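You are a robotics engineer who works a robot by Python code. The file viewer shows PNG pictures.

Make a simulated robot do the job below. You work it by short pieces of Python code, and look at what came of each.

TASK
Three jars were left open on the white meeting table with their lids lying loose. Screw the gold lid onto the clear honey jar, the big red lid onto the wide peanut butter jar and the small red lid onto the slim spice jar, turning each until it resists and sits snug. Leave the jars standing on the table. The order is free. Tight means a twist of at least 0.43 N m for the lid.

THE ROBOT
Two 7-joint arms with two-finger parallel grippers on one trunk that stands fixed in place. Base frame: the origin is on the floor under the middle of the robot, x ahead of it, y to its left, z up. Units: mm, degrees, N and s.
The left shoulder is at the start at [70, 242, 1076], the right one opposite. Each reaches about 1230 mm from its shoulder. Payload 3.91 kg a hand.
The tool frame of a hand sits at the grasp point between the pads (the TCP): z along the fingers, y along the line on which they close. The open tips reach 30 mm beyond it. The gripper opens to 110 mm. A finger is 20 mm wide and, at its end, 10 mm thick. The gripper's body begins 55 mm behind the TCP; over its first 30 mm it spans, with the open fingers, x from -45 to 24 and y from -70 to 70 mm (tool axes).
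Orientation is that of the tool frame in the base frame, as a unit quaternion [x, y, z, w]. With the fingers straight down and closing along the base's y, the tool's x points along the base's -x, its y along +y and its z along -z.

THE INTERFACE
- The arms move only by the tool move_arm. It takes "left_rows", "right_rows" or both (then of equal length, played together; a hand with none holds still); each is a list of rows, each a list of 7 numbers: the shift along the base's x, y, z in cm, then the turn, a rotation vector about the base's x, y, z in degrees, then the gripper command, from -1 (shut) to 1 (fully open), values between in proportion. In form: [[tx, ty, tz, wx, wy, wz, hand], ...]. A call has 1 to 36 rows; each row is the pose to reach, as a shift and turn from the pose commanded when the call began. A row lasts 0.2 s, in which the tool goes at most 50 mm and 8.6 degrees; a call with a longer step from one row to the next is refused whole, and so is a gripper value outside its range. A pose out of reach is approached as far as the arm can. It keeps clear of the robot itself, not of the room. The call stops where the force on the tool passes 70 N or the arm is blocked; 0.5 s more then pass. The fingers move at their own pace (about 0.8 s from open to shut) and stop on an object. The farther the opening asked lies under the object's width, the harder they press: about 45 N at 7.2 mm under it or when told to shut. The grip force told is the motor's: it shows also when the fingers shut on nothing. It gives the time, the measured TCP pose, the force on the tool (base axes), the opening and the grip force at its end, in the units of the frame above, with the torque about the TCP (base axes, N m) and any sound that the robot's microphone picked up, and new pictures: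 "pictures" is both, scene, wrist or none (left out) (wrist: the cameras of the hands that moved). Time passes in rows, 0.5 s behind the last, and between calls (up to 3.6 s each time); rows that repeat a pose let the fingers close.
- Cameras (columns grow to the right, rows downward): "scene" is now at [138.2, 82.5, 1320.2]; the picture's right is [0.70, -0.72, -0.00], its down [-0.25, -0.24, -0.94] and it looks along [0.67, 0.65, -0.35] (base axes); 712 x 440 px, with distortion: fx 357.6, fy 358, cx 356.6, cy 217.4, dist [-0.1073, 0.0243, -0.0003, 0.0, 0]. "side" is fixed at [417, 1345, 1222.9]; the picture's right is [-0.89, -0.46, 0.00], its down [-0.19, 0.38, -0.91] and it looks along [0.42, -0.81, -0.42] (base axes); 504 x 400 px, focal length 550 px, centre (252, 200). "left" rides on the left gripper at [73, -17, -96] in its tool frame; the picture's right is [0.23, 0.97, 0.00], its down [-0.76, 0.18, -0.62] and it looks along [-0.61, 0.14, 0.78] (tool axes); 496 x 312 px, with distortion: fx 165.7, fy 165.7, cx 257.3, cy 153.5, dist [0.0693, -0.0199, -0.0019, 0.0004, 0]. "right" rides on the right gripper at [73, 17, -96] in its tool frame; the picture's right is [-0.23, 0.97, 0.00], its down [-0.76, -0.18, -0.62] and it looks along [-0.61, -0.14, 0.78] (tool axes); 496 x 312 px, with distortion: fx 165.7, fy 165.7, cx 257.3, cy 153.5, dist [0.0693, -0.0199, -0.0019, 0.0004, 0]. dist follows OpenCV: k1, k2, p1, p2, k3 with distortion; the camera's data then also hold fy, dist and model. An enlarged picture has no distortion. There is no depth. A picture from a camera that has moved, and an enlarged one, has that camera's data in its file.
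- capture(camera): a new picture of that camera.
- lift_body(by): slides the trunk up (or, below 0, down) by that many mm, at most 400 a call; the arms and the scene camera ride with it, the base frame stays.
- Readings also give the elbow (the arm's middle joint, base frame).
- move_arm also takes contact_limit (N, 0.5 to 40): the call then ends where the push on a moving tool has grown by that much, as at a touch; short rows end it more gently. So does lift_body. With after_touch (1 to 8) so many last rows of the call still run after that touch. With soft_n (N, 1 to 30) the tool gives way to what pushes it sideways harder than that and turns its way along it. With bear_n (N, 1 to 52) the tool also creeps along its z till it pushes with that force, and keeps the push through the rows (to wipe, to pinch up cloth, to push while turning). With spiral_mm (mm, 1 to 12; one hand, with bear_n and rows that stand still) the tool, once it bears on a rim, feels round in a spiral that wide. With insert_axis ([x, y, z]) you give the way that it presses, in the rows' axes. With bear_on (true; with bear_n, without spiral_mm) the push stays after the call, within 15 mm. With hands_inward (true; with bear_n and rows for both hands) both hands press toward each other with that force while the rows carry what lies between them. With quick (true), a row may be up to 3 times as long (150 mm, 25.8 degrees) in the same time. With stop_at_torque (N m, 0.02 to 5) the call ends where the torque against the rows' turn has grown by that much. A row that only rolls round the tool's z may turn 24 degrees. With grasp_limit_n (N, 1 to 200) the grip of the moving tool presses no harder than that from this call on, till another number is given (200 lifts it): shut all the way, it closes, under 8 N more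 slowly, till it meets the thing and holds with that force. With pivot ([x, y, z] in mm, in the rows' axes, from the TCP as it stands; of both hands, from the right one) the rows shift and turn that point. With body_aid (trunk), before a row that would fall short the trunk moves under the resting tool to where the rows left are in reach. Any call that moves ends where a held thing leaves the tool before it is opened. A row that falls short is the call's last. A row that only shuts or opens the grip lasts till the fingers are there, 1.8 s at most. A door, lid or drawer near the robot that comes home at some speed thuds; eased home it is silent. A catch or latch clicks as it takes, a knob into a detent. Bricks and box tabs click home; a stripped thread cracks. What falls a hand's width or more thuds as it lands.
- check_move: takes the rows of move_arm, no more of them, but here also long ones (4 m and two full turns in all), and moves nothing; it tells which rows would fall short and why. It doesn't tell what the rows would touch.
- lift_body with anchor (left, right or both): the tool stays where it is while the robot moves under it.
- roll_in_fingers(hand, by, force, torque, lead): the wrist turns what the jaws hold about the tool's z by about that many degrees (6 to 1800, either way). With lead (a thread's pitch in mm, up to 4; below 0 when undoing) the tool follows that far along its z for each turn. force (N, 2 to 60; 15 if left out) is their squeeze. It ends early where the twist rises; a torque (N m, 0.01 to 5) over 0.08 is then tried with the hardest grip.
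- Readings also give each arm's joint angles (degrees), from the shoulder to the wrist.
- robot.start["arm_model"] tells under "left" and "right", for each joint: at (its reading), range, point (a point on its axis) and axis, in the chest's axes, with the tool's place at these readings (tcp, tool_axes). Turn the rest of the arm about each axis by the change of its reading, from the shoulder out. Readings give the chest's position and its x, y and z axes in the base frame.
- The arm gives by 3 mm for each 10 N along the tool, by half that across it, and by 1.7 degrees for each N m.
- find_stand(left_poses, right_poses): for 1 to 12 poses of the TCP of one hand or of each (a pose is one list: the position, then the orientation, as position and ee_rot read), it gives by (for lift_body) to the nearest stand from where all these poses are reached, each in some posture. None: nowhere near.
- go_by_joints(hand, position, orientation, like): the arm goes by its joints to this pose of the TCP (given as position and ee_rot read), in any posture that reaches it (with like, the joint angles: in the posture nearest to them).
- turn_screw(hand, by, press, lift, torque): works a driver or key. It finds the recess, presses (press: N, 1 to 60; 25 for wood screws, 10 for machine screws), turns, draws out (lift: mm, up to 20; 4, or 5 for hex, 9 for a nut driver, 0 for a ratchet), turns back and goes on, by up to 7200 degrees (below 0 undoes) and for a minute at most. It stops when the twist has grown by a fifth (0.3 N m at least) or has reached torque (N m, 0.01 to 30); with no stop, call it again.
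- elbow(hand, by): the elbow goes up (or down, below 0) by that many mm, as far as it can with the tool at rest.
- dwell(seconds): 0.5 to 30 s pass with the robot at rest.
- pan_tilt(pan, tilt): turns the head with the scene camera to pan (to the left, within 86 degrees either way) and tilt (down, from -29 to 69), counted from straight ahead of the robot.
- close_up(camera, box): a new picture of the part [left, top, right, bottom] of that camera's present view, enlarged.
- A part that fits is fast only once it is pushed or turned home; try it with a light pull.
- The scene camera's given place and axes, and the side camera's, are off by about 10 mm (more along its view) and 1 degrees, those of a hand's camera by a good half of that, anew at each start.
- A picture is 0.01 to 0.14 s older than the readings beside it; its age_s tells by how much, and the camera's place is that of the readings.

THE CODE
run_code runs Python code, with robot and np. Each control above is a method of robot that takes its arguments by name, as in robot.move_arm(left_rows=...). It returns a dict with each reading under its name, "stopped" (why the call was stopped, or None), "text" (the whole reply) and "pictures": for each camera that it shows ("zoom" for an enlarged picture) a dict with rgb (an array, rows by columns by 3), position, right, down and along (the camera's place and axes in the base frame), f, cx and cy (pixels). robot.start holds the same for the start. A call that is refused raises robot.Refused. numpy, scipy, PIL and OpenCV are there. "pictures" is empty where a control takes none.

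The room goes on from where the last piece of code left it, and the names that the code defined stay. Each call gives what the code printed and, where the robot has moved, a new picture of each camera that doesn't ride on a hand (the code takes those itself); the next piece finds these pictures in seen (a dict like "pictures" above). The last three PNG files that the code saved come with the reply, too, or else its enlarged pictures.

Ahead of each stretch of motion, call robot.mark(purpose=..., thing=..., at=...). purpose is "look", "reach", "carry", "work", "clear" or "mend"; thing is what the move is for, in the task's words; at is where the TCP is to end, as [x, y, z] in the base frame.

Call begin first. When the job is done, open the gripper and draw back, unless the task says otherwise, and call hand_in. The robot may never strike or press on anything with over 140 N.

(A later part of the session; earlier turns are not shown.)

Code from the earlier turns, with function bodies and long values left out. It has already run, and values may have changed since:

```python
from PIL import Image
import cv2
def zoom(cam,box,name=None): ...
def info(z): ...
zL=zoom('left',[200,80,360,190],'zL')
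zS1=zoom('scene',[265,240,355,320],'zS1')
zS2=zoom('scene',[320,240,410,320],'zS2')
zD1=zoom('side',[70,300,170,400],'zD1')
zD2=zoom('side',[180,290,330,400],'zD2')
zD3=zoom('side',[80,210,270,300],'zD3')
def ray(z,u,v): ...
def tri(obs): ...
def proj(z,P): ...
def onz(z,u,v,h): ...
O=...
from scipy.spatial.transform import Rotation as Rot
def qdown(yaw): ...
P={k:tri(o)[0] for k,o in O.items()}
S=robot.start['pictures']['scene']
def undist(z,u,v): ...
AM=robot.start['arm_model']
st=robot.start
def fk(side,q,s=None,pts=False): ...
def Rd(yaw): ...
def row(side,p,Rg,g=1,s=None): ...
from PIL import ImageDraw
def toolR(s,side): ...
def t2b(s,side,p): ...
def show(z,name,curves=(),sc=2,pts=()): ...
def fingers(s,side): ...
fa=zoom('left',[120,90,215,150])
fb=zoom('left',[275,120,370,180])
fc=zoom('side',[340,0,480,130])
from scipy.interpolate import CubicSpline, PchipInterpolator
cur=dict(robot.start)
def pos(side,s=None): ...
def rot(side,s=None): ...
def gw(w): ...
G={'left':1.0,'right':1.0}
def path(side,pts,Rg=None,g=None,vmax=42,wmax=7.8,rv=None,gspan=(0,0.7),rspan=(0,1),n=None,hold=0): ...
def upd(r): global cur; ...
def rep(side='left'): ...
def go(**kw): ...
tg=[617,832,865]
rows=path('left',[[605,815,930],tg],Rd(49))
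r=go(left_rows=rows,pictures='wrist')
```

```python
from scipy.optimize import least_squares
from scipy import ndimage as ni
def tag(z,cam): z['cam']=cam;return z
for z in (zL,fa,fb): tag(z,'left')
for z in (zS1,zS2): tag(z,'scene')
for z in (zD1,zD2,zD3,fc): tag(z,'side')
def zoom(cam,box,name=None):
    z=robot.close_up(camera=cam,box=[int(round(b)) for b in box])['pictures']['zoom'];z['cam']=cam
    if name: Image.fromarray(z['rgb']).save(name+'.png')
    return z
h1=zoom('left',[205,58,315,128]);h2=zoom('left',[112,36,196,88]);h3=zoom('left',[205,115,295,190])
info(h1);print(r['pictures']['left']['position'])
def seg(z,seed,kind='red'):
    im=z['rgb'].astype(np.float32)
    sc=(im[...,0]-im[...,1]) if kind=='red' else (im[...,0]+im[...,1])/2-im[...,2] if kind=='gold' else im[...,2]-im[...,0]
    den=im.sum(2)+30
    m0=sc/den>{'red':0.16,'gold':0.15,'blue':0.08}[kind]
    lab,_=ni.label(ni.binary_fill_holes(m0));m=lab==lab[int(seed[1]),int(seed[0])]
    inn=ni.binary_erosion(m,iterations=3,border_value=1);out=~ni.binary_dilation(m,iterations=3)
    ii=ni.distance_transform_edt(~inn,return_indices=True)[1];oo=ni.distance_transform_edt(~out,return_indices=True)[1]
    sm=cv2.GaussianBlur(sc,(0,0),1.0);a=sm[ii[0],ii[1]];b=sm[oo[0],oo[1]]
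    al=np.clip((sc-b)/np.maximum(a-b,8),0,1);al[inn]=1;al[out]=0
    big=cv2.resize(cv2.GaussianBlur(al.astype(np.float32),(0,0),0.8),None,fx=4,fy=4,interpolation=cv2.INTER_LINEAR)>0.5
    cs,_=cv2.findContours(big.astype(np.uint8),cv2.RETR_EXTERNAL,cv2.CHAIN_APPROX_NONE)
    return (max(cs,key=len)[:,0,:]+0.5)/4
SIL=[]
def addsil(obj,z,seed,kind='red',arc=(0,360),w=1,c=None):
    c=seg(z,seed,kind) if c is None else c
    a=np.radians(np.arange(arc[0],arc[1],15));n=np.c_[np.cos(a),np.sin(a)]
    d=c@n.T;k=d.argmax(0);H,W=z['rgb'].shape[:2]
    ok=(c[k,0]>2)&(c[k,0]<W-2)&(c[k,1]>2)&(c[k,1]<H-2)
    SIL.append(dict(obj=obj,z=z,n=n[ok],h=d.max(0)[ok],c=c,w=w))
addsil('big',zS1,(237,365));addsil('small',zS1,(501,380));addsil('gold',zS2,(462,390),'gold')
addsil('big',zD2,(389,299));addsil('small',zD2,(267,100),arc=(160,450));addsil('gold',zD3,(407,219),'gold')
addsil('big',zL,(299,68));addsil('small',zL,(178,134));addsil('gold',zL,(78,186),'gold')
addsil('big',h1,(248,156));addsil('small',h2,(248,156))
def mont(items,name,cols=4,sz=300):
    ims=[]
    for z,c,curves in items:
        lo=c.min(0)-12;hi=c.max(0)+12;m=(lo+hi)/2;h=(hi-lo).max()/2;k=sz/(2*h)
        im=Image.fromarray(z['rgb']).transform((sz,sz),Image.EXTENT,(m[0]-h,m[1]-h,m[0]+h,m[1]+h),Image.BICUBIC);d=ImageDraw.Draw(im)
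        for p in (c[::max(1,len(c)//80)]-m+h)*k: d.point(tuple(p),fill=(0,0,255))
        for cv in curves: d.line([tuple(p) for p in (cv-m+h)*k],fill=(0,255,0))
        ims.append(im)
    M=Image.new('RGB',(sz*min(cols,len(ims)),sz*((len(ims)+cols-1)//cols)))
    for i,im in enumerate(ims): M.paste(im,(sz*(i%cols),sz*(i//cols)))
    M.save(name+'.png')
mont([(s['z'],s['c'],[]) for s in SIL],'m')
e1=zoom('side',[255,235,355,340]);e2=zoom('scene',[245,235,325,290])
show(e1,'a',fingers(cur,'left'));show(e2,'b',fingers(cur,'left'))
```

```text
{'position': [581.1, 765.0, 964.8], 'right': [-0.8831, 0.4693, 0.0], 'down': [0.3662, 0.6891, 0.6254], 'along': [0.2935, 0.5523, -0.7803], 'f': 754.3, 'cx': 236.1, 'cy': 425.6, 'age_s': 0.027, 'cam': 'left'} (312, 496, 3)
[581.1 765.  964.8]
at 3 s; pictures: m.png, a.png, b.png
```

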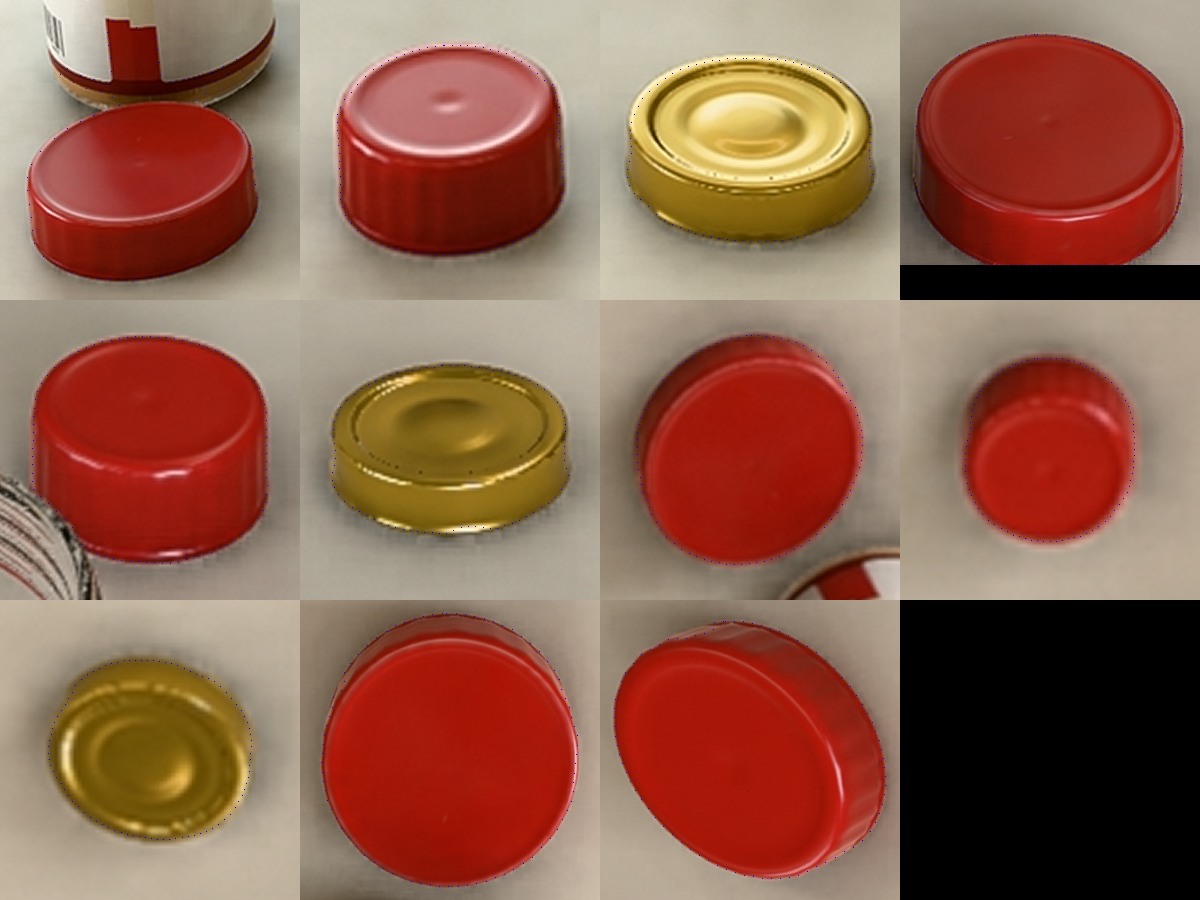

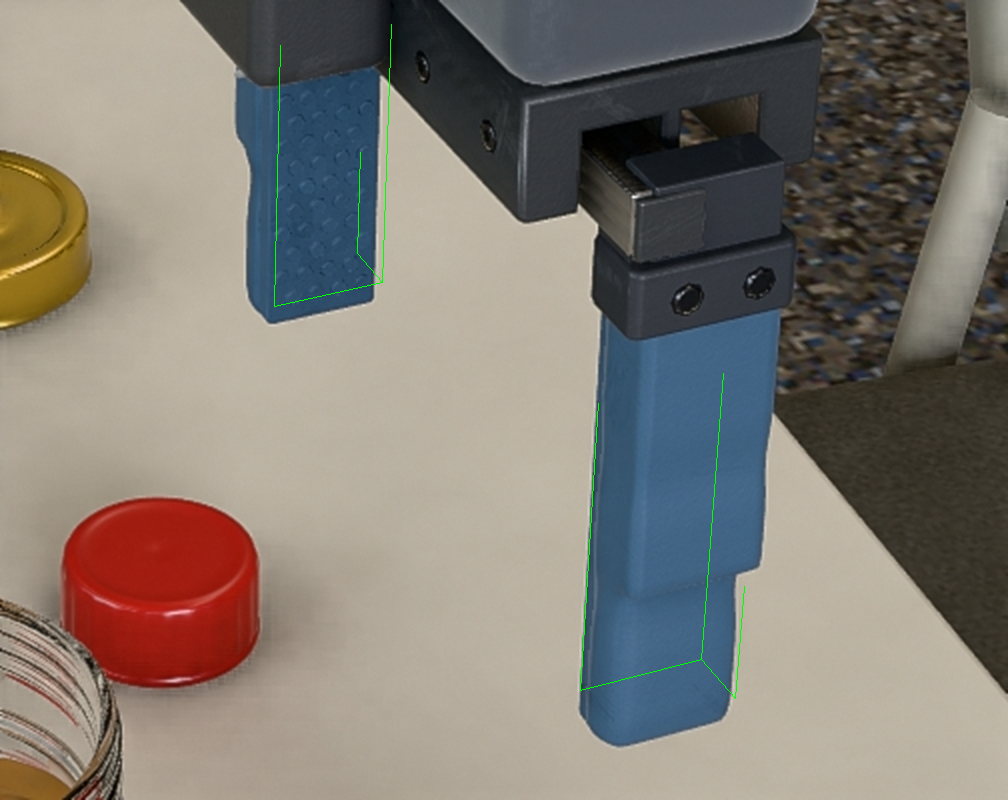

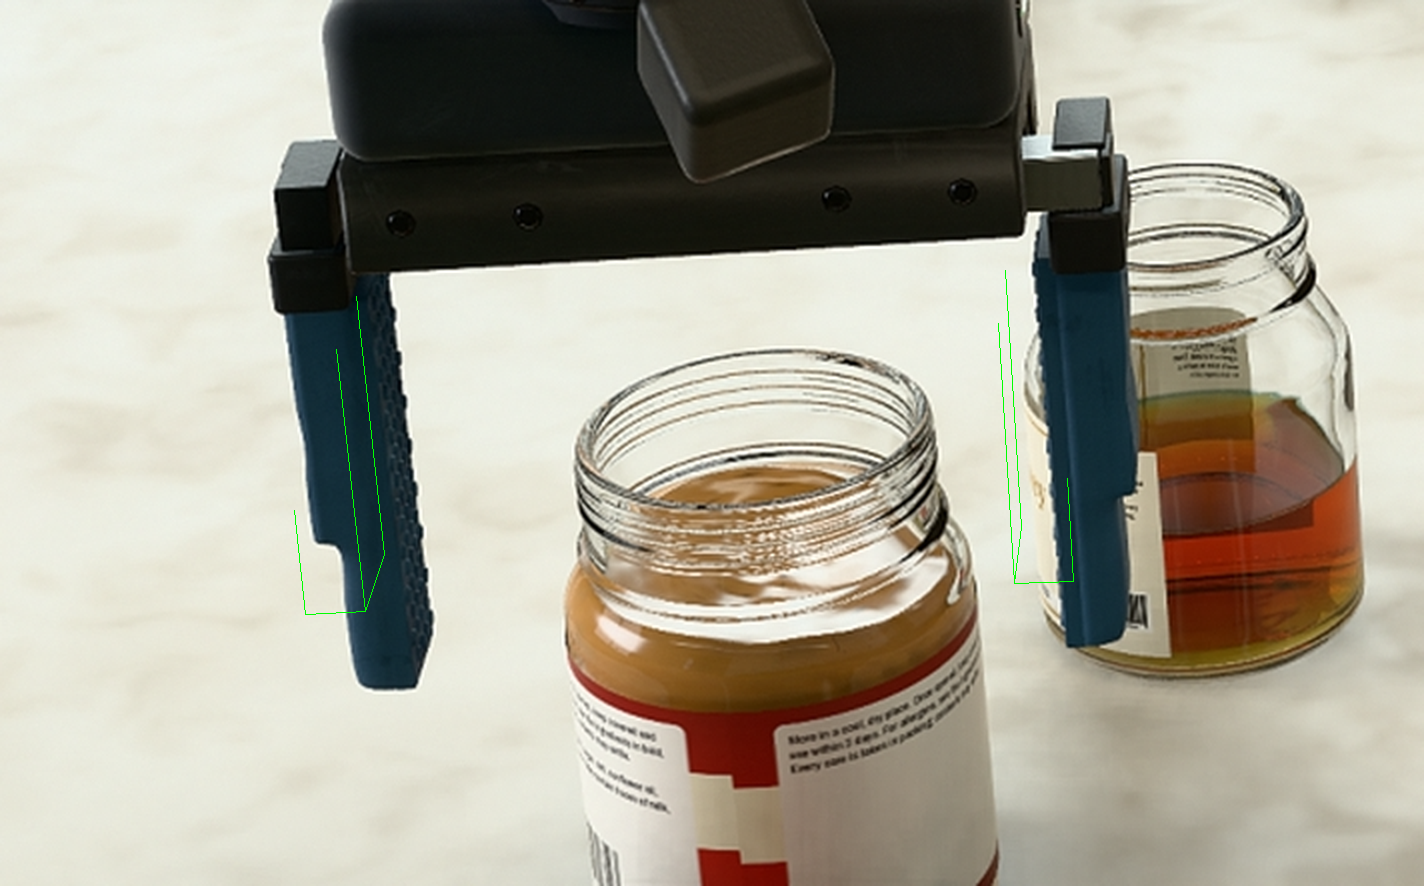

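```python
SIL.pop(0);addsil('big',zS1,(237,365),arc=(45,181))
def mouth(z,c,ax,thr=0.72):
    g=z['rgb'].astype(np.float32).mean(2);bg=cv2.medianBlur(g.astype(np.uint8),21).astype(np.float32)
    big=cv2.resize(g/bg,None,fx=3,fy=3,interpolation=cv2.INTER_LINEAR)<thr
    v,u=np.nonzero(big);p=(np.c_[u,v]+0.5)/3
    p=p[(((p-c)/ax)**2).sum(1)<1]
    return cv2.convexHull(p.astype(np.float32))[:,0,:].astype(float)
addsil('pb',zS1,None,c=mouth(zS1,(236,124),(72,42)),arc=(190,340))
addsil('honey',zS1,None,c=mouth(zS1,(380,50),(54,30)),arc=(195,346))
addsil('spice',zS2,None,c=mouth(zS2,(487,44),(38,22)),arc=(200,350))
addsil('pb',zD2,None,c=mouth(zD2,(148,168),(108,72)),arc=(195,271))
addsil('honey',zD1,None,c=mouth(zD1,(216,98),(108,68)),arc=(185,336))
addsil('spice',zD3,None,c=mouth(zD3,(77,124),(38,22)),arc=(190,340))
s1=dict(cur)
FP=[(fa,st,1,-1,733,180),(fa,st,-1,-1,734,385),(fb,st,1,1,429,143),(fb,st,-1,1,340,307),
    (fc,st,-1,-1,522,591),(fc,st,1,-1,620,602),(e1,s1,-1,-1,270,323),(e1,s1,1,-1,374,301),
    (e2,s1,1,1,416,687),(e2,s1,-1,1,434,633),(e2,s1,1,-1,1065,648)]
PT=[(k,z,u,v) for k in ('pb','honey','spice') for z,u,v in O[k]]
X={'scene':np.zeros(6),'side':np.zeros(6),'left':np.zeros(6),'right':np.zeros(6),'tab':np.array([707.]),'pad':np.array([9.7,0.,30.]),
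   'big':np.array([619,834,41,21.]),'small':np.array([719,736,21,21.]),'gold':np.array([818,638,31,15.]),
   'pb':np.array([680,903,36,108.]),'honey':np.array([815,943,28,95.]),'spice':np.array([980,755,18,103.])}
def corr(z,X_=None):
    e=(X_ or X)[z['cam']];B=np.c_[z['right'],z['down'],z['along']];B2=B@Rot.from_rotvec(e[3:],degrees=True).as_matrix()
    return {**z,'position':z['position']+B@e[:3],'right':B2[:,0],'down':B2[:,1],'along':B2[:,2]}
TH=np.linspace(0,2*np.pi,181)
def ring(x,y,r,h): return np.c_[x+r*np.cos(TH),y+r*np.sin(TH),np.full(len(TH),h)]
def shape(k,X_):
    x,y,r,h=X_[k];t=X_['tab'][0];k=k.rstrip('0123456789')
    if k in('big','small'): return np.vstack([ring(x,y,r,t),ring(x,y,r,t+h-2),ring(x,y,r-0.6,t+h-0.6),ring(x,y,r-2,t+h)])
    if k=='gold': return np.vstack([ring(x,y,r+0.6,t+.5),ring(x,y,r,t+h-2),ring(x,y,r-0.6,t+h-0.6),ring(x,y,r-2,t+h)])
    return ring(x,y,r,t+h)
EXTRA=[]
def resid(X_,detail=False):
    out=[]
    for s in SIL:
        z=corr(s['z'],X_);Pm=shape(s['obj'],X_);k=((Pm[0]-z['position'])@z['along'])/z['f']
        e=((proj(z,Pm)@s['n'].T).max(0)-s['h'])*k
        if detail: print(s['obj'],z['cam'],'rms %.2f mean %.2f'%(np.sqrt((e**2).mean()),e.mean()))
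        out.append(e*s['w']/0.8)
    for z,s,sx,sy,u,v in FP:
        z=corr(z,X_);p=t2b(s,'left',[sx*X_['pad'][0],sy*(s['left_width']/2+X_['pad'][1]),X_['pad'][2]]);k=((p[0]-z['position'])@z['along'])/z['f']
        e=(proj(z,p)[0]-[u/2,v/2])*k
        if detail: print('fp',z['cam'],e.round(2))
        out.append(e/(0.2 if z['cam']=='left' else 0.6))
    for o,z,u,v in PT:
        z=corr(z,X_);p=np.array([*X_[o][:2],X_['tab'][0]+X_[o][3]]);k=((p-z['position'])@z['along'])/z['f']
        e=(proj(z,p)[0]-[u,v])*k
        if detail: print('pt',o,z['cam'],e.round(2))
        out.append(e/1.0)
    for c,a,b in(('scene',8,.8),('side',8,.8),('left',4,.5),('right',4,.5)): out+= [X_[c][:3]/a,X_[c][3:]/b]
    out.append((X_['pad']-[9.7,0,30])/[.5,.7,.4])
    for f in EXTRA: out.append(np.atleast_1d(f(X_)))
    return np.concatenate(out)
def solve(keys=None,detail=False):
    keys=keys or list(X)
    def un(v):
        D=dict(X);i=0
        for k in keys: D[k]=v[i:i+len(X[k])];i+=len(X[k])
        return D
    s=least_squares(lambda v:resid(un(v)),np.concatenate([X[k] for k in keys]),loss='soft_l1')
    X.update(un(s.x));sd=un(np.sqrt(np.diag(np.linalg.pinv(s.jac.T@s.jac))))
    if detail: resid(X,True)
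    for k in keys: print(k,X[k].round(2),'+-',sd[k].round(2))
solve(detail=True)
```

```text
small scene rms 0.26 mean 0.05
gold scene rms 0.25 mean -0.08
big side rms 0.18 mean -0.00
small side rms 0.23 mean -0.06
gold side rms 0.17 mean -0.09
big left rms 0.34 mean 0.19
small left rms 0.37 mean 0.31
gold left rms 0.42 mean 0.18
big left rms 0.33 mean -0.20
small left rms 0.40 mean -0.28
big scene rms 0.22 mean 0.03
pb scene rms 0.26 mean 0.05
honey scene rms 0.13 mean 0.08
spice scene rms 0.10 mean -0.04
pb side rms 0.18 mean -0.16
honey side rms 0.10 mean -0.09
spice side rms 0.13 mean 0.05
fp left [-0.01  0.08]
fp left [0.05 0.05]
fp left [-0.1  -0.07]
fp left [0.06 0.03]
fp side [ 0.02 -0.02]
fp side [-0.05 -0.14]
fp side [ 0.21 -0.29]
fp side [ 0.34 -0.54]
fp scene [0.15 0.48]
fp scene [0.04 0.3 ]
fp scene [0.97 0.23]
pt pb scene [-0.07 -0.65]
pt pb side [-0.06 -0.61]
pt honey scene [ 0.44 -0.13]
pt honey side [ 0.14 -0.2 ]
pt spice scene [0.05 0.63]
pt spice side [-0.4  -0.15]
scene [ 3.14  4.75 -5.62  0.82 -0.48  1.18] +- [6.21 4.46 2.79 0.23 0.33 0.14]
side [ 2.99 -0.39  2.69  0.19 -0.16  0.23] +- [2.41 2.01 1.33 0.15 0.19 0.09]
left [ 1.5   0.53 -8.14 -0.16  0.37  0.12] +- [0.28 0.33 0.73 0.06 0.08 0.1 ]
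right [-0. -0. -0.  0.  0.  0.] +- [4.  4.  4.  0.5 0.5 0.5]
tab [719.82] +- [0.84]
pad [ 9.67  0.82 30.02] +- [0.11 0.24 0.4 ]
big [615.04 842.14  35.72  20.48] +- [0.28 0.3  0.18 0.76]
small [714.03 743.65  18.96  17.74] +- [0.6  0.45 0.15 0.46]
gold [813.29 645.06  28.24  13.76] +- [1.03 0.71 0.22 0.56]
pb [674.17 912.33  33.37 109.52] +- [0.61 0.84 0.56 0.88]
honey [807.68 949.88  26.43  96.24] +- [0.97 0.88 0.37 0.99]
spice [973.04 760.35  16.33 100.19] +- [1.44 0.99 0.44 0.78]
at 3 s; pictures: none, as the robot has not moved
```

```python
tg=[615,842,790]
rows=path('left',[tg],Rd(49.5),g=gw(92),vmax=30)
robot.mark(purpose='reach',thing='big red lid',at=[615,842,754])
r=go(left_rows=rows,pictures='wrist')
def projd(z,Pw):
    Pw=np.atleast_2d(Pw)-z['position'];c=np.c_[Pw@z['right'],Pw@z['down'],Pw@z['along']]
    K=np.array([[z['f'],0,z['cx']],[0,z.get('fy',z['f']),z['cy']],[0,0,1]])
    return cv2.projectPoints(c,np.zeros(3),np.zeros(3),K,np.array(z.get('dist',np.zeros(5)),float))[0][:,0,:]
def zoomat(cam,Pw,m=8,name=None):
    rr=robot.capture(camera=cam);z=tag(rr['pictures'][cam],cam);uv=projd(corr(z),Pw);H,W=z['rgb'].shape[:2]
    lo=np.maximum(uv.min(0)-m,0);hi=np.minimum(uv.max(0)+m,[W,H])
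    return zoom(cam,[*lo,*hi],name)
h4=zoomat('left',shape('big',X));info(h4);print(r['pictures']['left']['position'])
print(robot.capture(camera='left').keys())
show(corr(h4),'a',[shape('big',X)]+fingers(cur,'left'))
```

```text
left t 4.1 p [613.5 844.2 789.4] yaw 49.5 z [-0.002 -0.001 -1.   ] w 91.8 gf 0.0 F [0.3, 0.0, -0.9] T [-0.01, 0.0, -0.01] q [-35.8, 91.6, 25.2, 87.2, 91.5, -78.9, 47.5] elb [115.8, 785.2, 1080.1] stop None
{'position': [579.8, 777.7, 885.9], 'right': [-0.8878, 0.4602, 0.0003], 'down': [0.36, 0.6942, 0.6232], 'along': [0.2866, 0.5535, -0.782], 'f': 598.0, 'cx': 265.1, 'cy': 306.1, 'age_s': 0.035, 'cam': 'left'} (312, 496, 3)
[579.8 777.7 885.9]
dict_keys(['stopped', 'text', 'taken', 'pictures'])
at 4 s; pictures: scene, side, a.png
```

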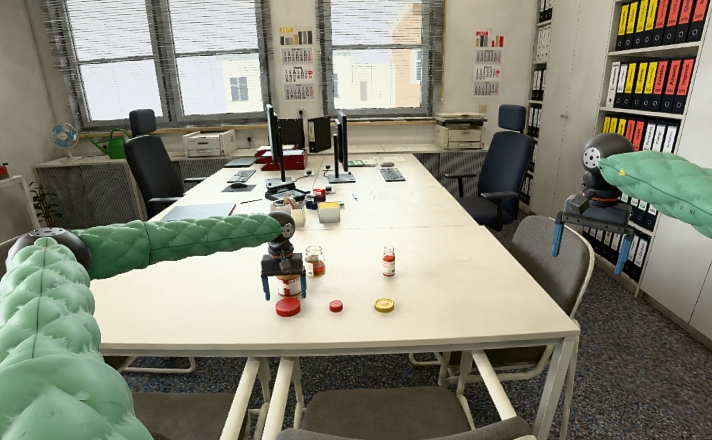

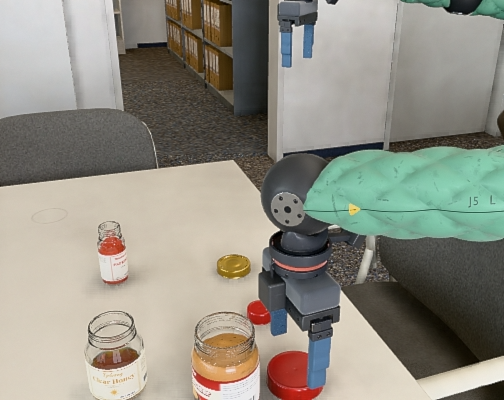

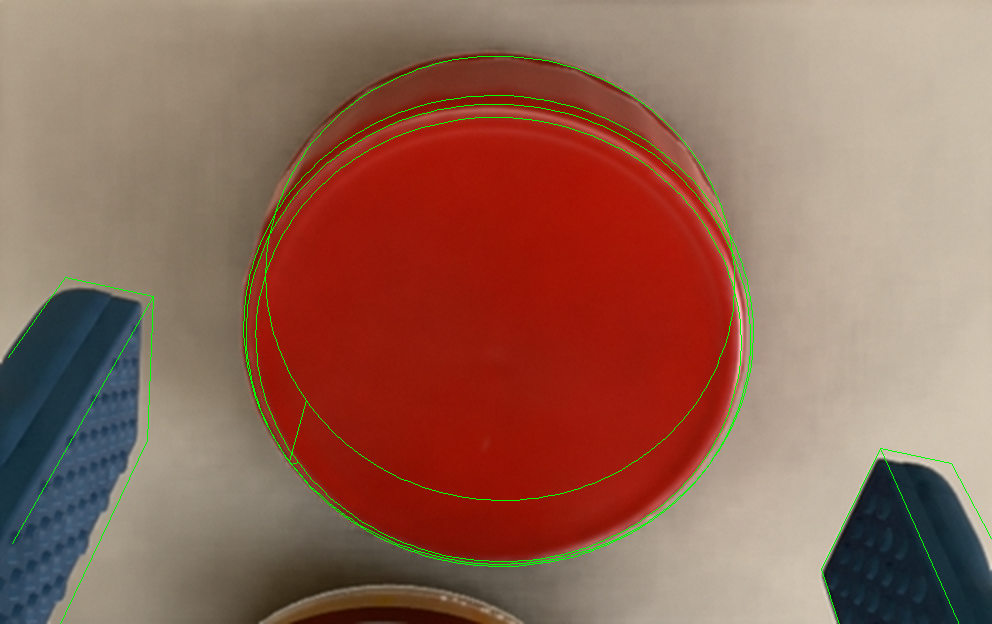

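```python
addsil('big',h4,(248,170));solve()
def lin(side,d,n,g=None,rv=(0,0,0)):
    g=G[side] if g is None else g
    return [[*map(float,np.array(d)/10*(i+1)/n),*map(float,np.array(rv)*(i+1)/n),float(g)] for i in range(n)]
tg=np.array([*X['big'][:2],X['tab'][0]+34.0])
go(left_rows=path('left',[tg],Rd(49.5),vmax=15))
d=tg-pos('left');print(d)
if np.linalg.norm(d)<4:
    d=d*(np.linalg.norm(d)>0.8)
    go(left_rows=lin('left',d,1,g=gw(80))+lin('left',d,1,g=-1))
sg=dict(cur)
h5=zoomat('left',shape('big',X));show(corr(h5),'a',[shape('big',X)]+fingers(cur,'left'))
e=zoom('side',[240,310,350,400]);show(corr(e),'b',[shape('big',X)]+fingers(cur,'left'))
```

```text
scene [ 1.98  2.38 -8.13  0.71 -0.37  1.16] +- [5.8  4.1  2.57 0.22 0.31 0.13]
side [ 3.04 -0.23  2.18  0.2  -0.17  0.25] +- [2.4  1.99 1.3  0.14 0.19 0.08]
left [ 1.84  0.6  -8.53 -0.16  0.28  0.1 ] +- [0.25 0.32 0.69 0.06 0.07 0.1 ]
right [-0. -0. -0. -0. -0.  0.] +- [4.  4.  4.  0.5 0.5 0.5]
tab [719.28] +- [0.81]
pad [ 9.69  0.94 30.03] +- [0.11 0.23 0.4 ]
big [615.28 841.83  35.8   20.45] +- [0.24 0.29 0.17 0.73]
small [714.47 743.2   19.02  17.77] +- [0.55 0.42 0.15 0.46]
gold [813.96 644.27  28.32  13.74] +- [0.97 0.63 0.22 0.56]
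pb [674.46 912.15  33.43 109.74] +- [0.59 0.83 0.55 0.86]
honey [808.38 949.55  26.49  96.25] +- [0.89 0.85 0.37 0.95]
spice [974.15 759.59  16.37 100.28] +- [1.33 0.93 0.44 0.76]
left t 5.4 p [616.8 840.  752. ] yaw 49.4 z [-0.001  0.002 -1.   ] w 91.8 gf 0.1 F [0.0, -0.1, -0.6] T [0.03, 0.0, 0.02] q [-39.5, 94.3, 22.4, 86.6, 94.1, -72.6, 47.7] elb [135.2, 781.3, 1094.2] stop None
[-1.52438891  1.83141007  1.28011238]
left t 6.4 p [614.5 842.4 753.9] yaw 49.5 z [ 0.  0. -1.] w 72.2 gf 44.7 F [0.6, 0.2, -0.1] T [0.02, 0.0, 0.02] q [-39.1, 93.9, 22.5, 86.5, 93.9, -73.1, 47.5] elb [128.9, 781.8, 1091.9] stop None
at 6 s; pictures: scene, side, a.png, b.png
```

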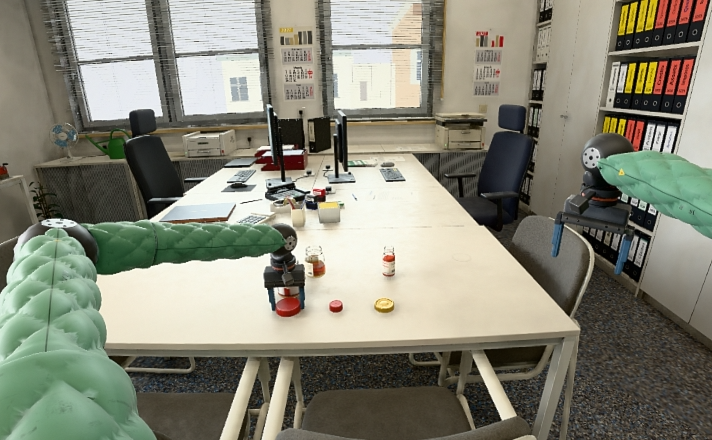

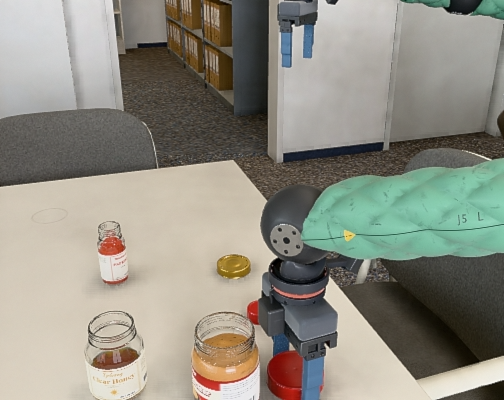

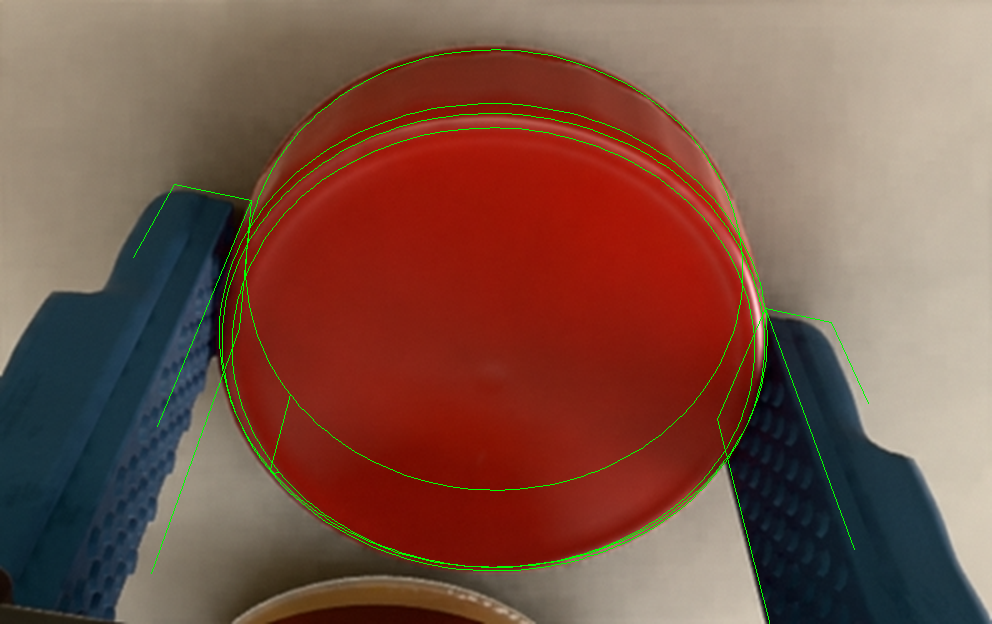

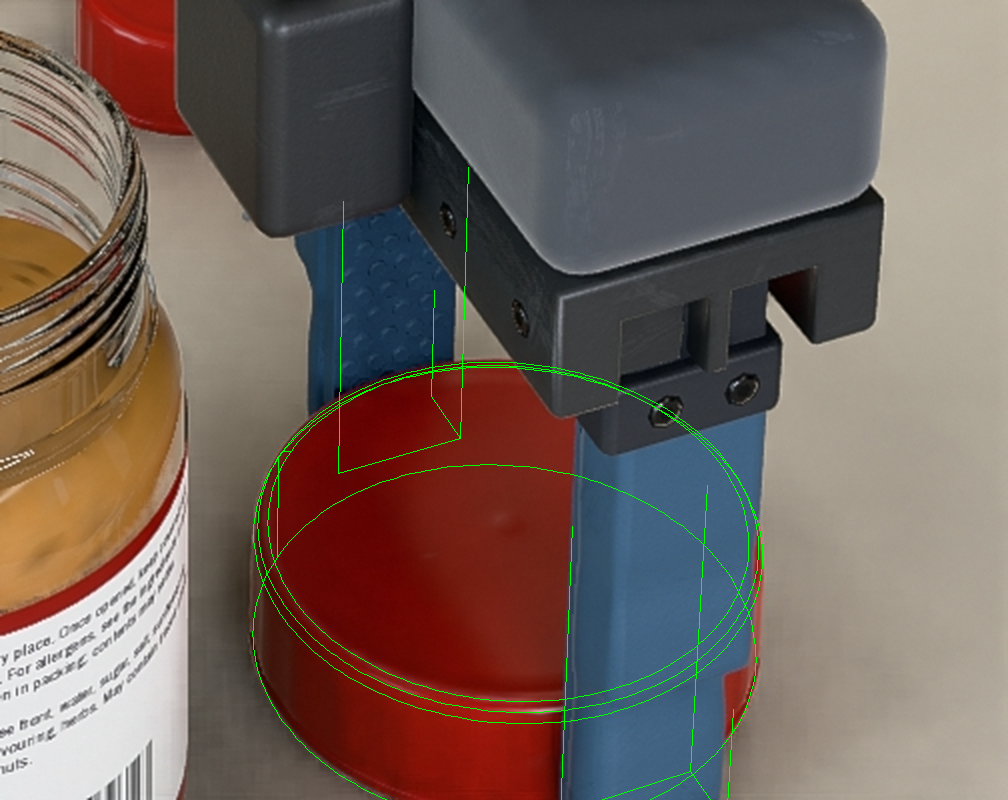

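```python
p0=pos('left');J=X['pb'][:2]
tg=[J[0],J[1],882]
rows=path('left',[[p0[0]-4,p0[1]-4,850],[p0[0]+10,p0[1]+12,893],[J[0]-10,J[1]-12,895],tg],Rd(164),rspan=(0.25,1))
print(len(rows),robot.check_move(left_rows=rows)['text'])
robot.mark(purpose='carry',thing='big red lid',at=[J[0],J[1],858])
r=go(left_rows=rows,pictures='wrist');print([l for l in r['text'].split('\n') if 'allow' in l])
def jarbox(k):
    x,y,r_,h=X[k];t=X['tab'][0];return np.vstack([ring(x,y,r_+8,t+h+45),ring(x,y,r_+8,t+h-25)])
def held(k,off=(0,0,34.5)):
    c=t2b(cur,'left',off)[0];return ring(c[0],c[1],X[k][2],c[2])
def views(k,lid,off=(0,0,34.5)):
    out={}
    for c,nm in (('left','a'),('side','b'),('scene','c')):
        out[c]=zoomat(c,jarbox(k),4);show(corr(out[c]),nm,[shape(k,X),held(lid,off)],sc=2 if c!='scene' else 1.5)
    return out
V=views('pb','big')
```

```text
23 every row is in reach
left t 11.3 p [675.9 911.6 883.1] yaw 163.9 z [-0.002  0.    -1.   ] w 72.2 gf 44.7 F [-0.9, 0.1, 0.0] T [0.01, -0.02, 0.01] q [-40.0, 104.6, 25.1, 70.8, 105.8, -78.6, 151.0] elb [195.1, 759.8, 1171.2] stop None
["left joints allow a turn about the tool's z of: [320.0, -20.0]"]
at 11 s; pictures: scene, side, a.png, b.png, c.png
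```

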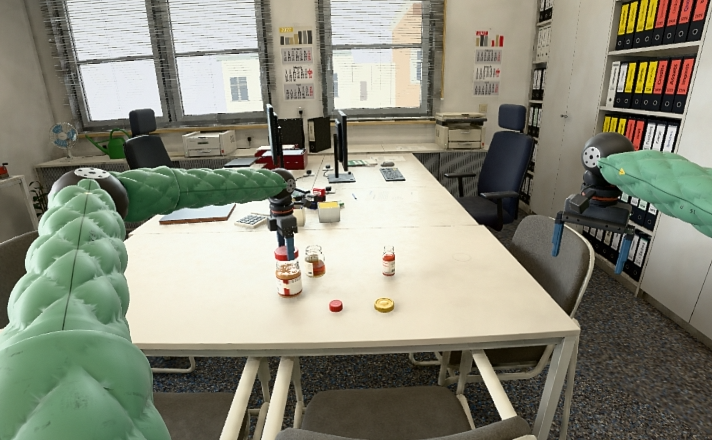

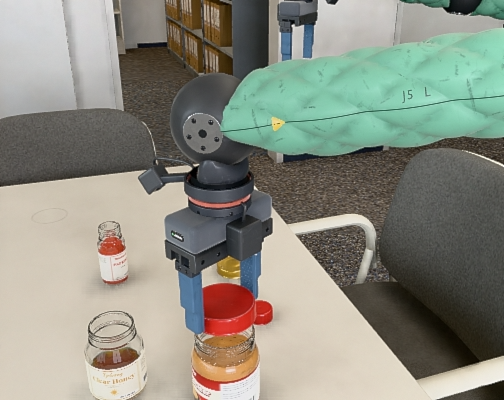

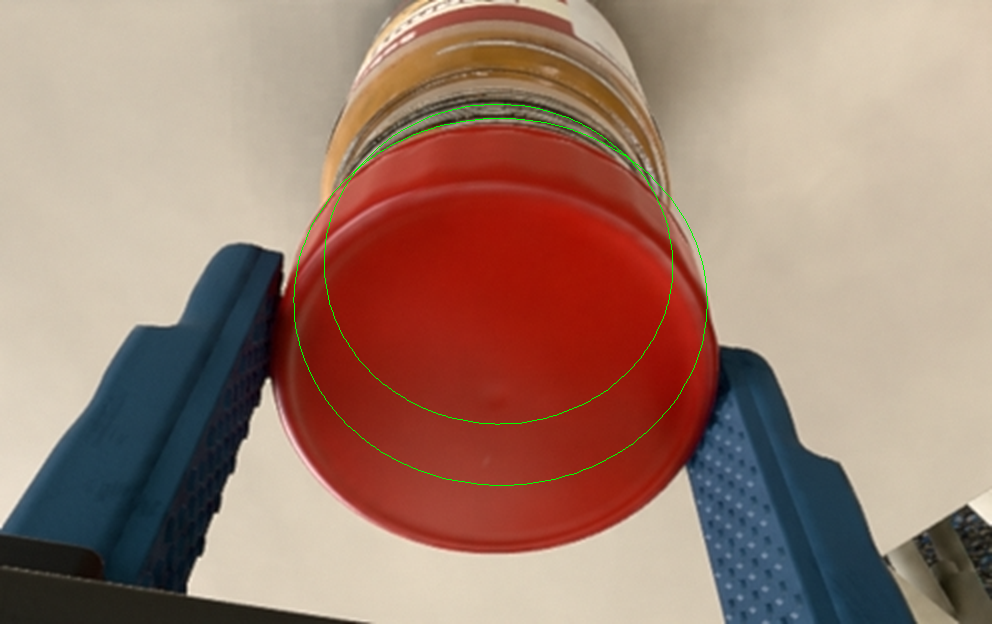

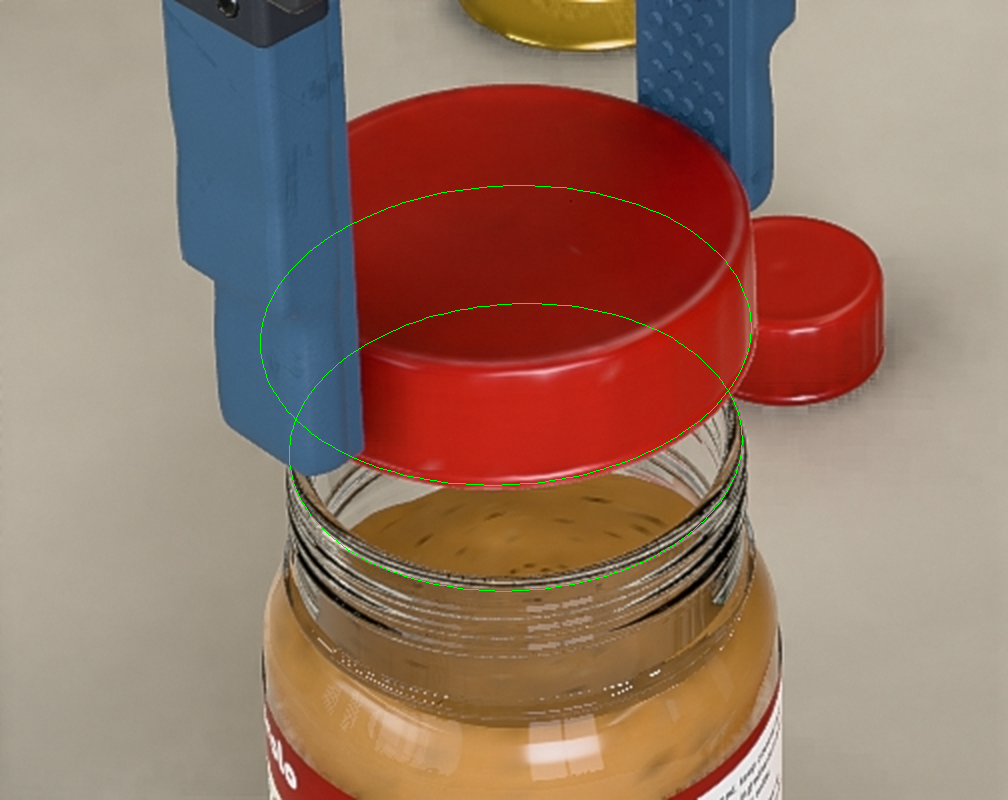

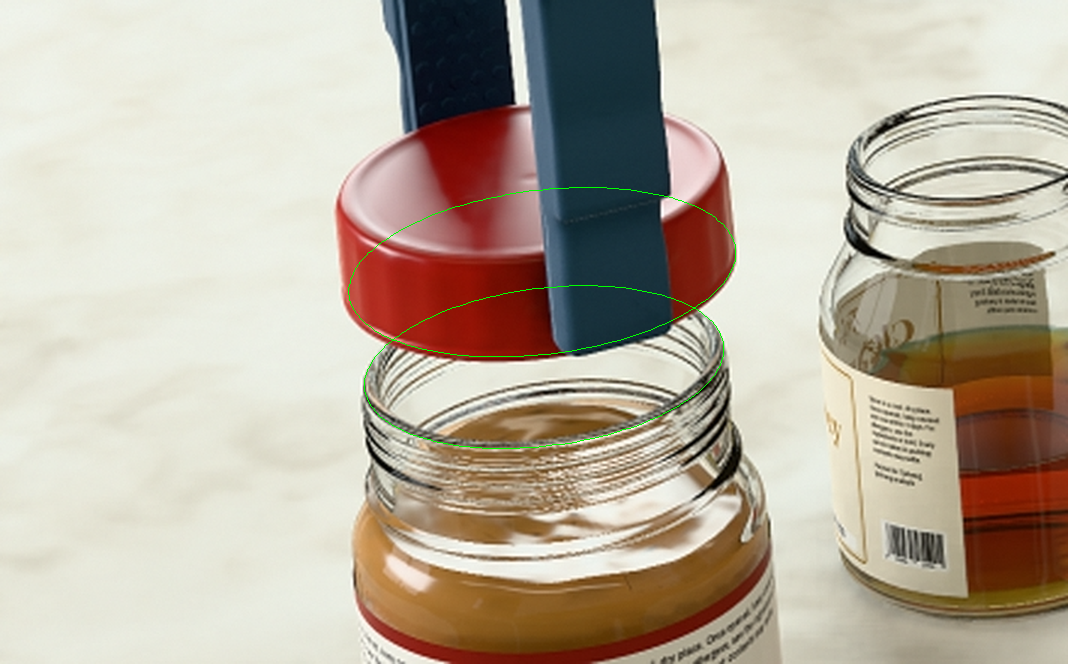

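```python
T=np.array([675.2,911.9])
d=np.r_[T,846]-pos('left')
rows=[[d[0]/10*min(1,(i+1)/3),d[1]/10*min(1,(i+1)/3),z/10,0,0,0,-1] for i,z in enumerate(np.r_[-4,-9,-14,np.linspace(-17,d[2],9)])]
r=go(left_rows=rows,contact_limit=5);print(r['text'][:400])
V=views('pb','big',(-.8,0,34.5))
```

```text
left t 13.3 p [674.1 911.8 864.3] yaw 163.6 z [-0.004 -0.001 -1.   ] w 72.2 gf 45.3 F [-0.3, 0.1, -0.3] T [0.02, 0.01, 0.04] q [-42.3, 104.3, 25.9, 70.9, 105.7, -77.1, 151.0] elb [197.3, 764.2, 1164.0] stop stopped in row 7 (left hand): the force on the tool changed by as much as was asked; the commanded pose now lies on the row's line, as far along as the tool got
time: 13.3
left_position: [674.1, 911.8, 864.3]
left_ee_rot: [0.99, -0.143, -0.002, 0.001]
left_wrist_force: [-0.3, 0.1, -0.3]
left_wrist_torque: [0.02, 0.01, 0.04]
left_width: 72.2
left_finger_force: 45.3
left_joint angles: [-42.3, 104.3, 25.9, 70.9, 105.7, -77.1, 151.0]
left_elbow: [197.3, 764.2, 1164.0]
right_position: [899.4, 180.1, 1015.0]
right_ee_rot: [0.0, 1.0, 0.0, -0.001]
right_wrist_for
at 13 s; pictures: scene, side, a.png, b.png, c.png
```

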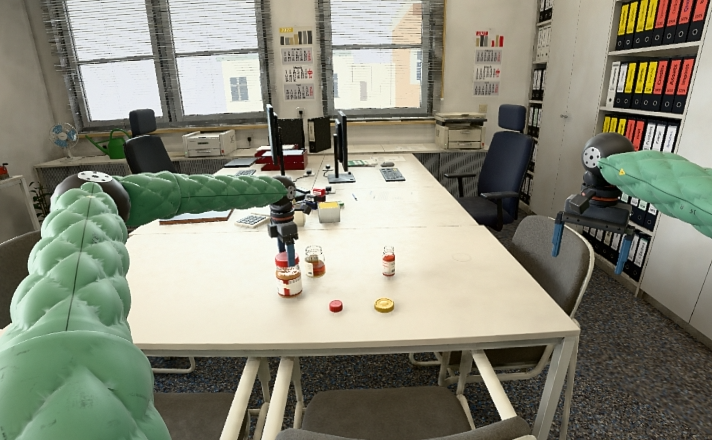

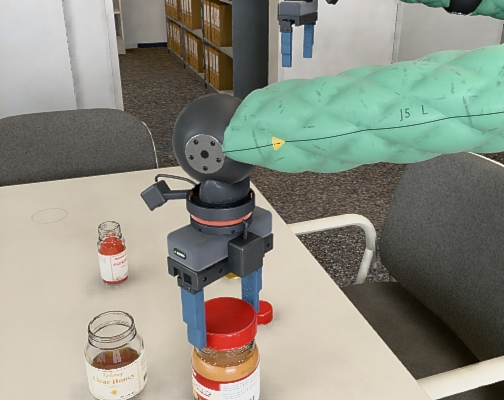

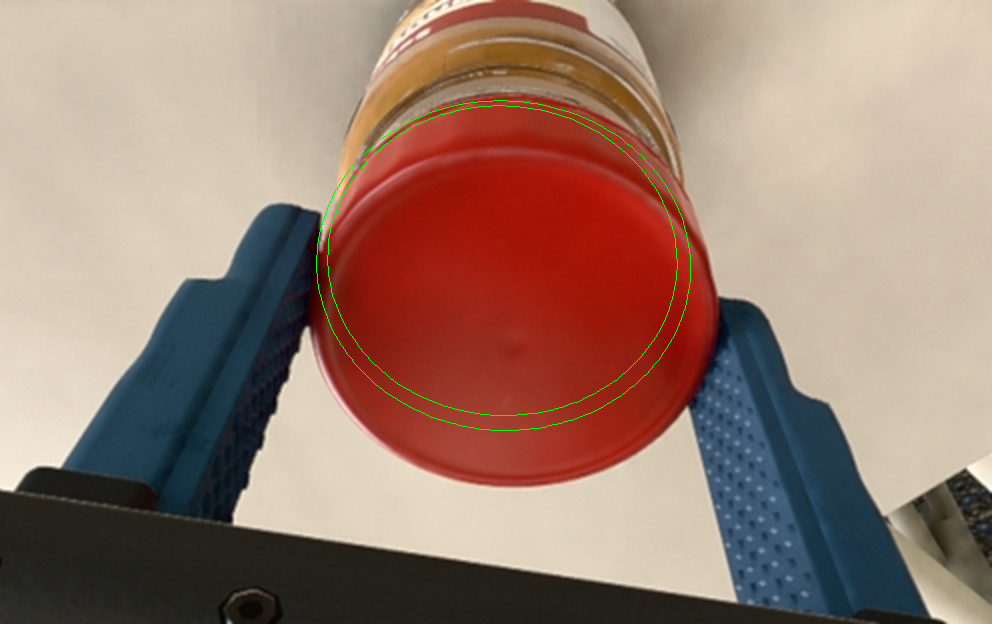

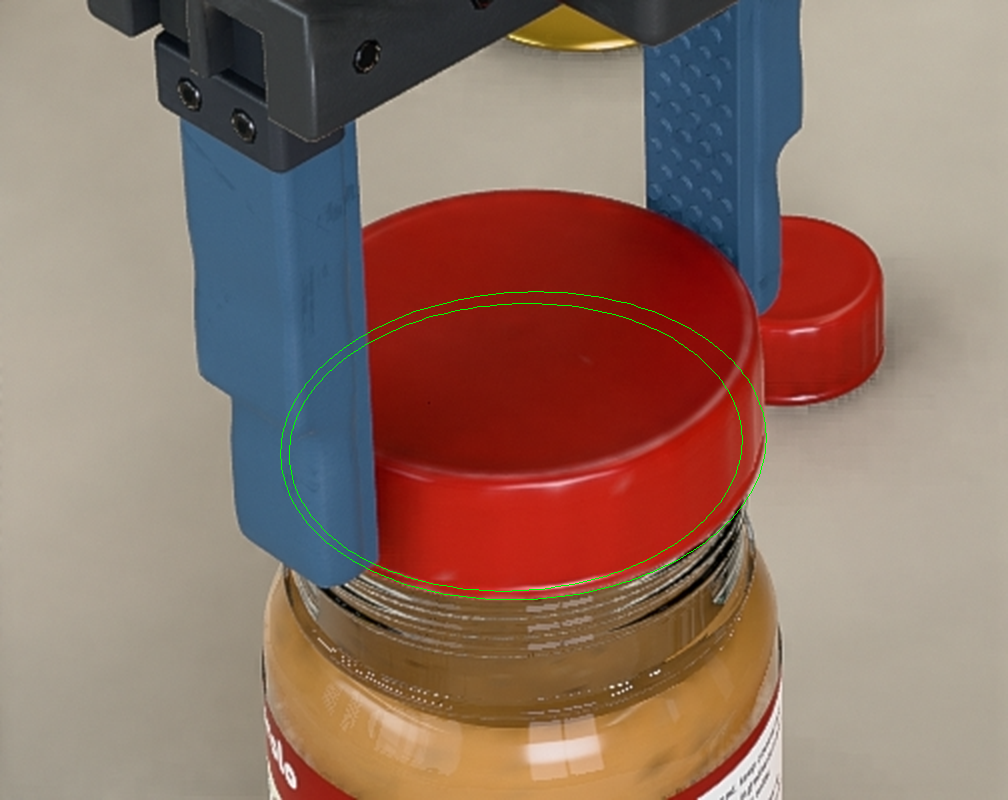

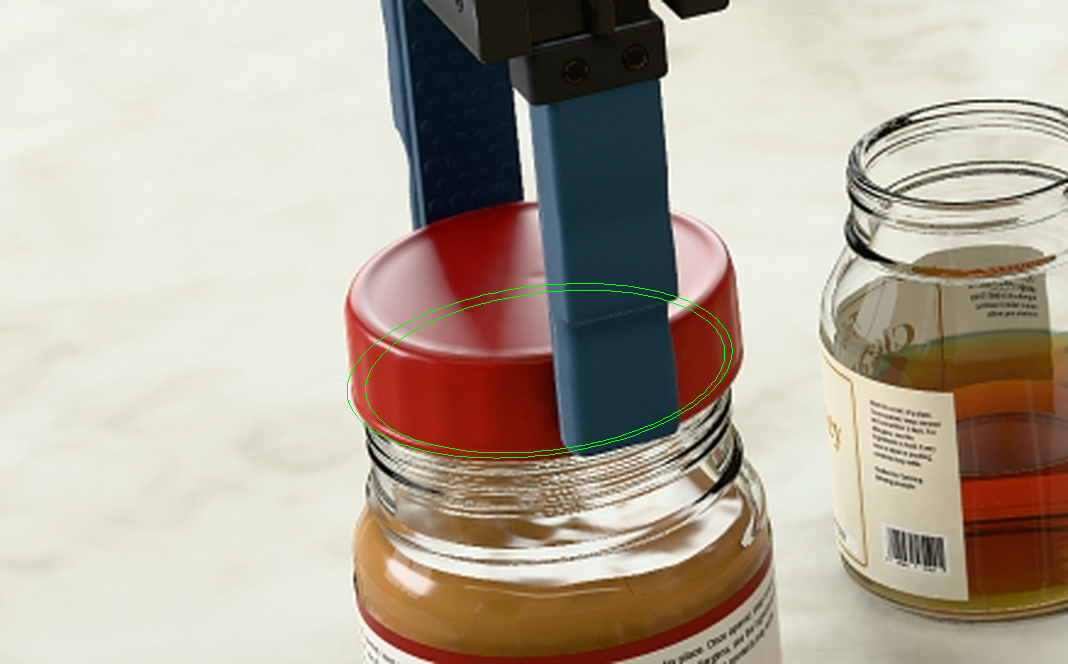

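```python
robot.mark(purpose='work',thing='big red lid',at=[675,912,850])
r=go(left_rows=[[0.04,0,0,0,0,0,-1]]*5,bear_n=8);print(r['text'])
V=views('pb','big',(-.8,0,34.5))
```

```text
left t 14.8 p [673.7 912.3 851.3] yaw 163.6 z [-0.002  0.    -1.   ] w 72.2 gf 44.8 F [-1.8, -0.6, 7.2] T [-0.04, -0.03, 0.02] q [-43.6, 104.4, 25.7, 70.8, 106.2, -75.6, 150.8] elb [201.6, 764.3, 1163.4] stop None
time: 14.8
left_position: [673.7, 912.3, 851.3]
left_ee_rot: [0.99, -0.143, -0.001, 0.0]
left_wrist_force: [-1.8, -0.6, 7.2]
left_mean force: [-1.07, 0.8, 1.77]
left_wrist_torque: [-0.04, -0.03, 0.02]
left_width: 72.2
left_finger_force: 44.8
left_joint angles: [-43.6, 104.4, 25.7, 70.8, 106.2, -75.6, 150.8]
left_elbow: [201.6, 764.3, 1163.4]
right_position: [898.9, 180.2, 1015.3]
right_ee_rot: [0.0, 1.0, 0.0, -0.001]
right_wrist_force: [-0.6, -0.7, 0.5]
right_mean force: [0.01, 0.06, 0.02]
right_wrist_torque: [0.01, -0.02, 0.01]
right_width: 110.4
right_finger_force: 0.1
right_joint angles: [94.1, 2.8, -80.2, 62.4, -91.3, 100.4, -120.2]
right_elbow: [612.5, -233.3, 1123.6]
left joints allow a turn about the tool's z of: [320.0, -20.0]
trunk travel left (down, up): [-521.0, 419.0]
chest position: [10.0, 6.7, 1075.2]
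chest axes: [[1.0, 0.0002, -0.0088], [-0.0002, 1.0, -0.0058], [0.0088, 0.0058, 0.9999]]
head pan, tilt: [44.3, 20.1]
at 15 s; pictures: scene, side, a.png, b.png, c.png
```

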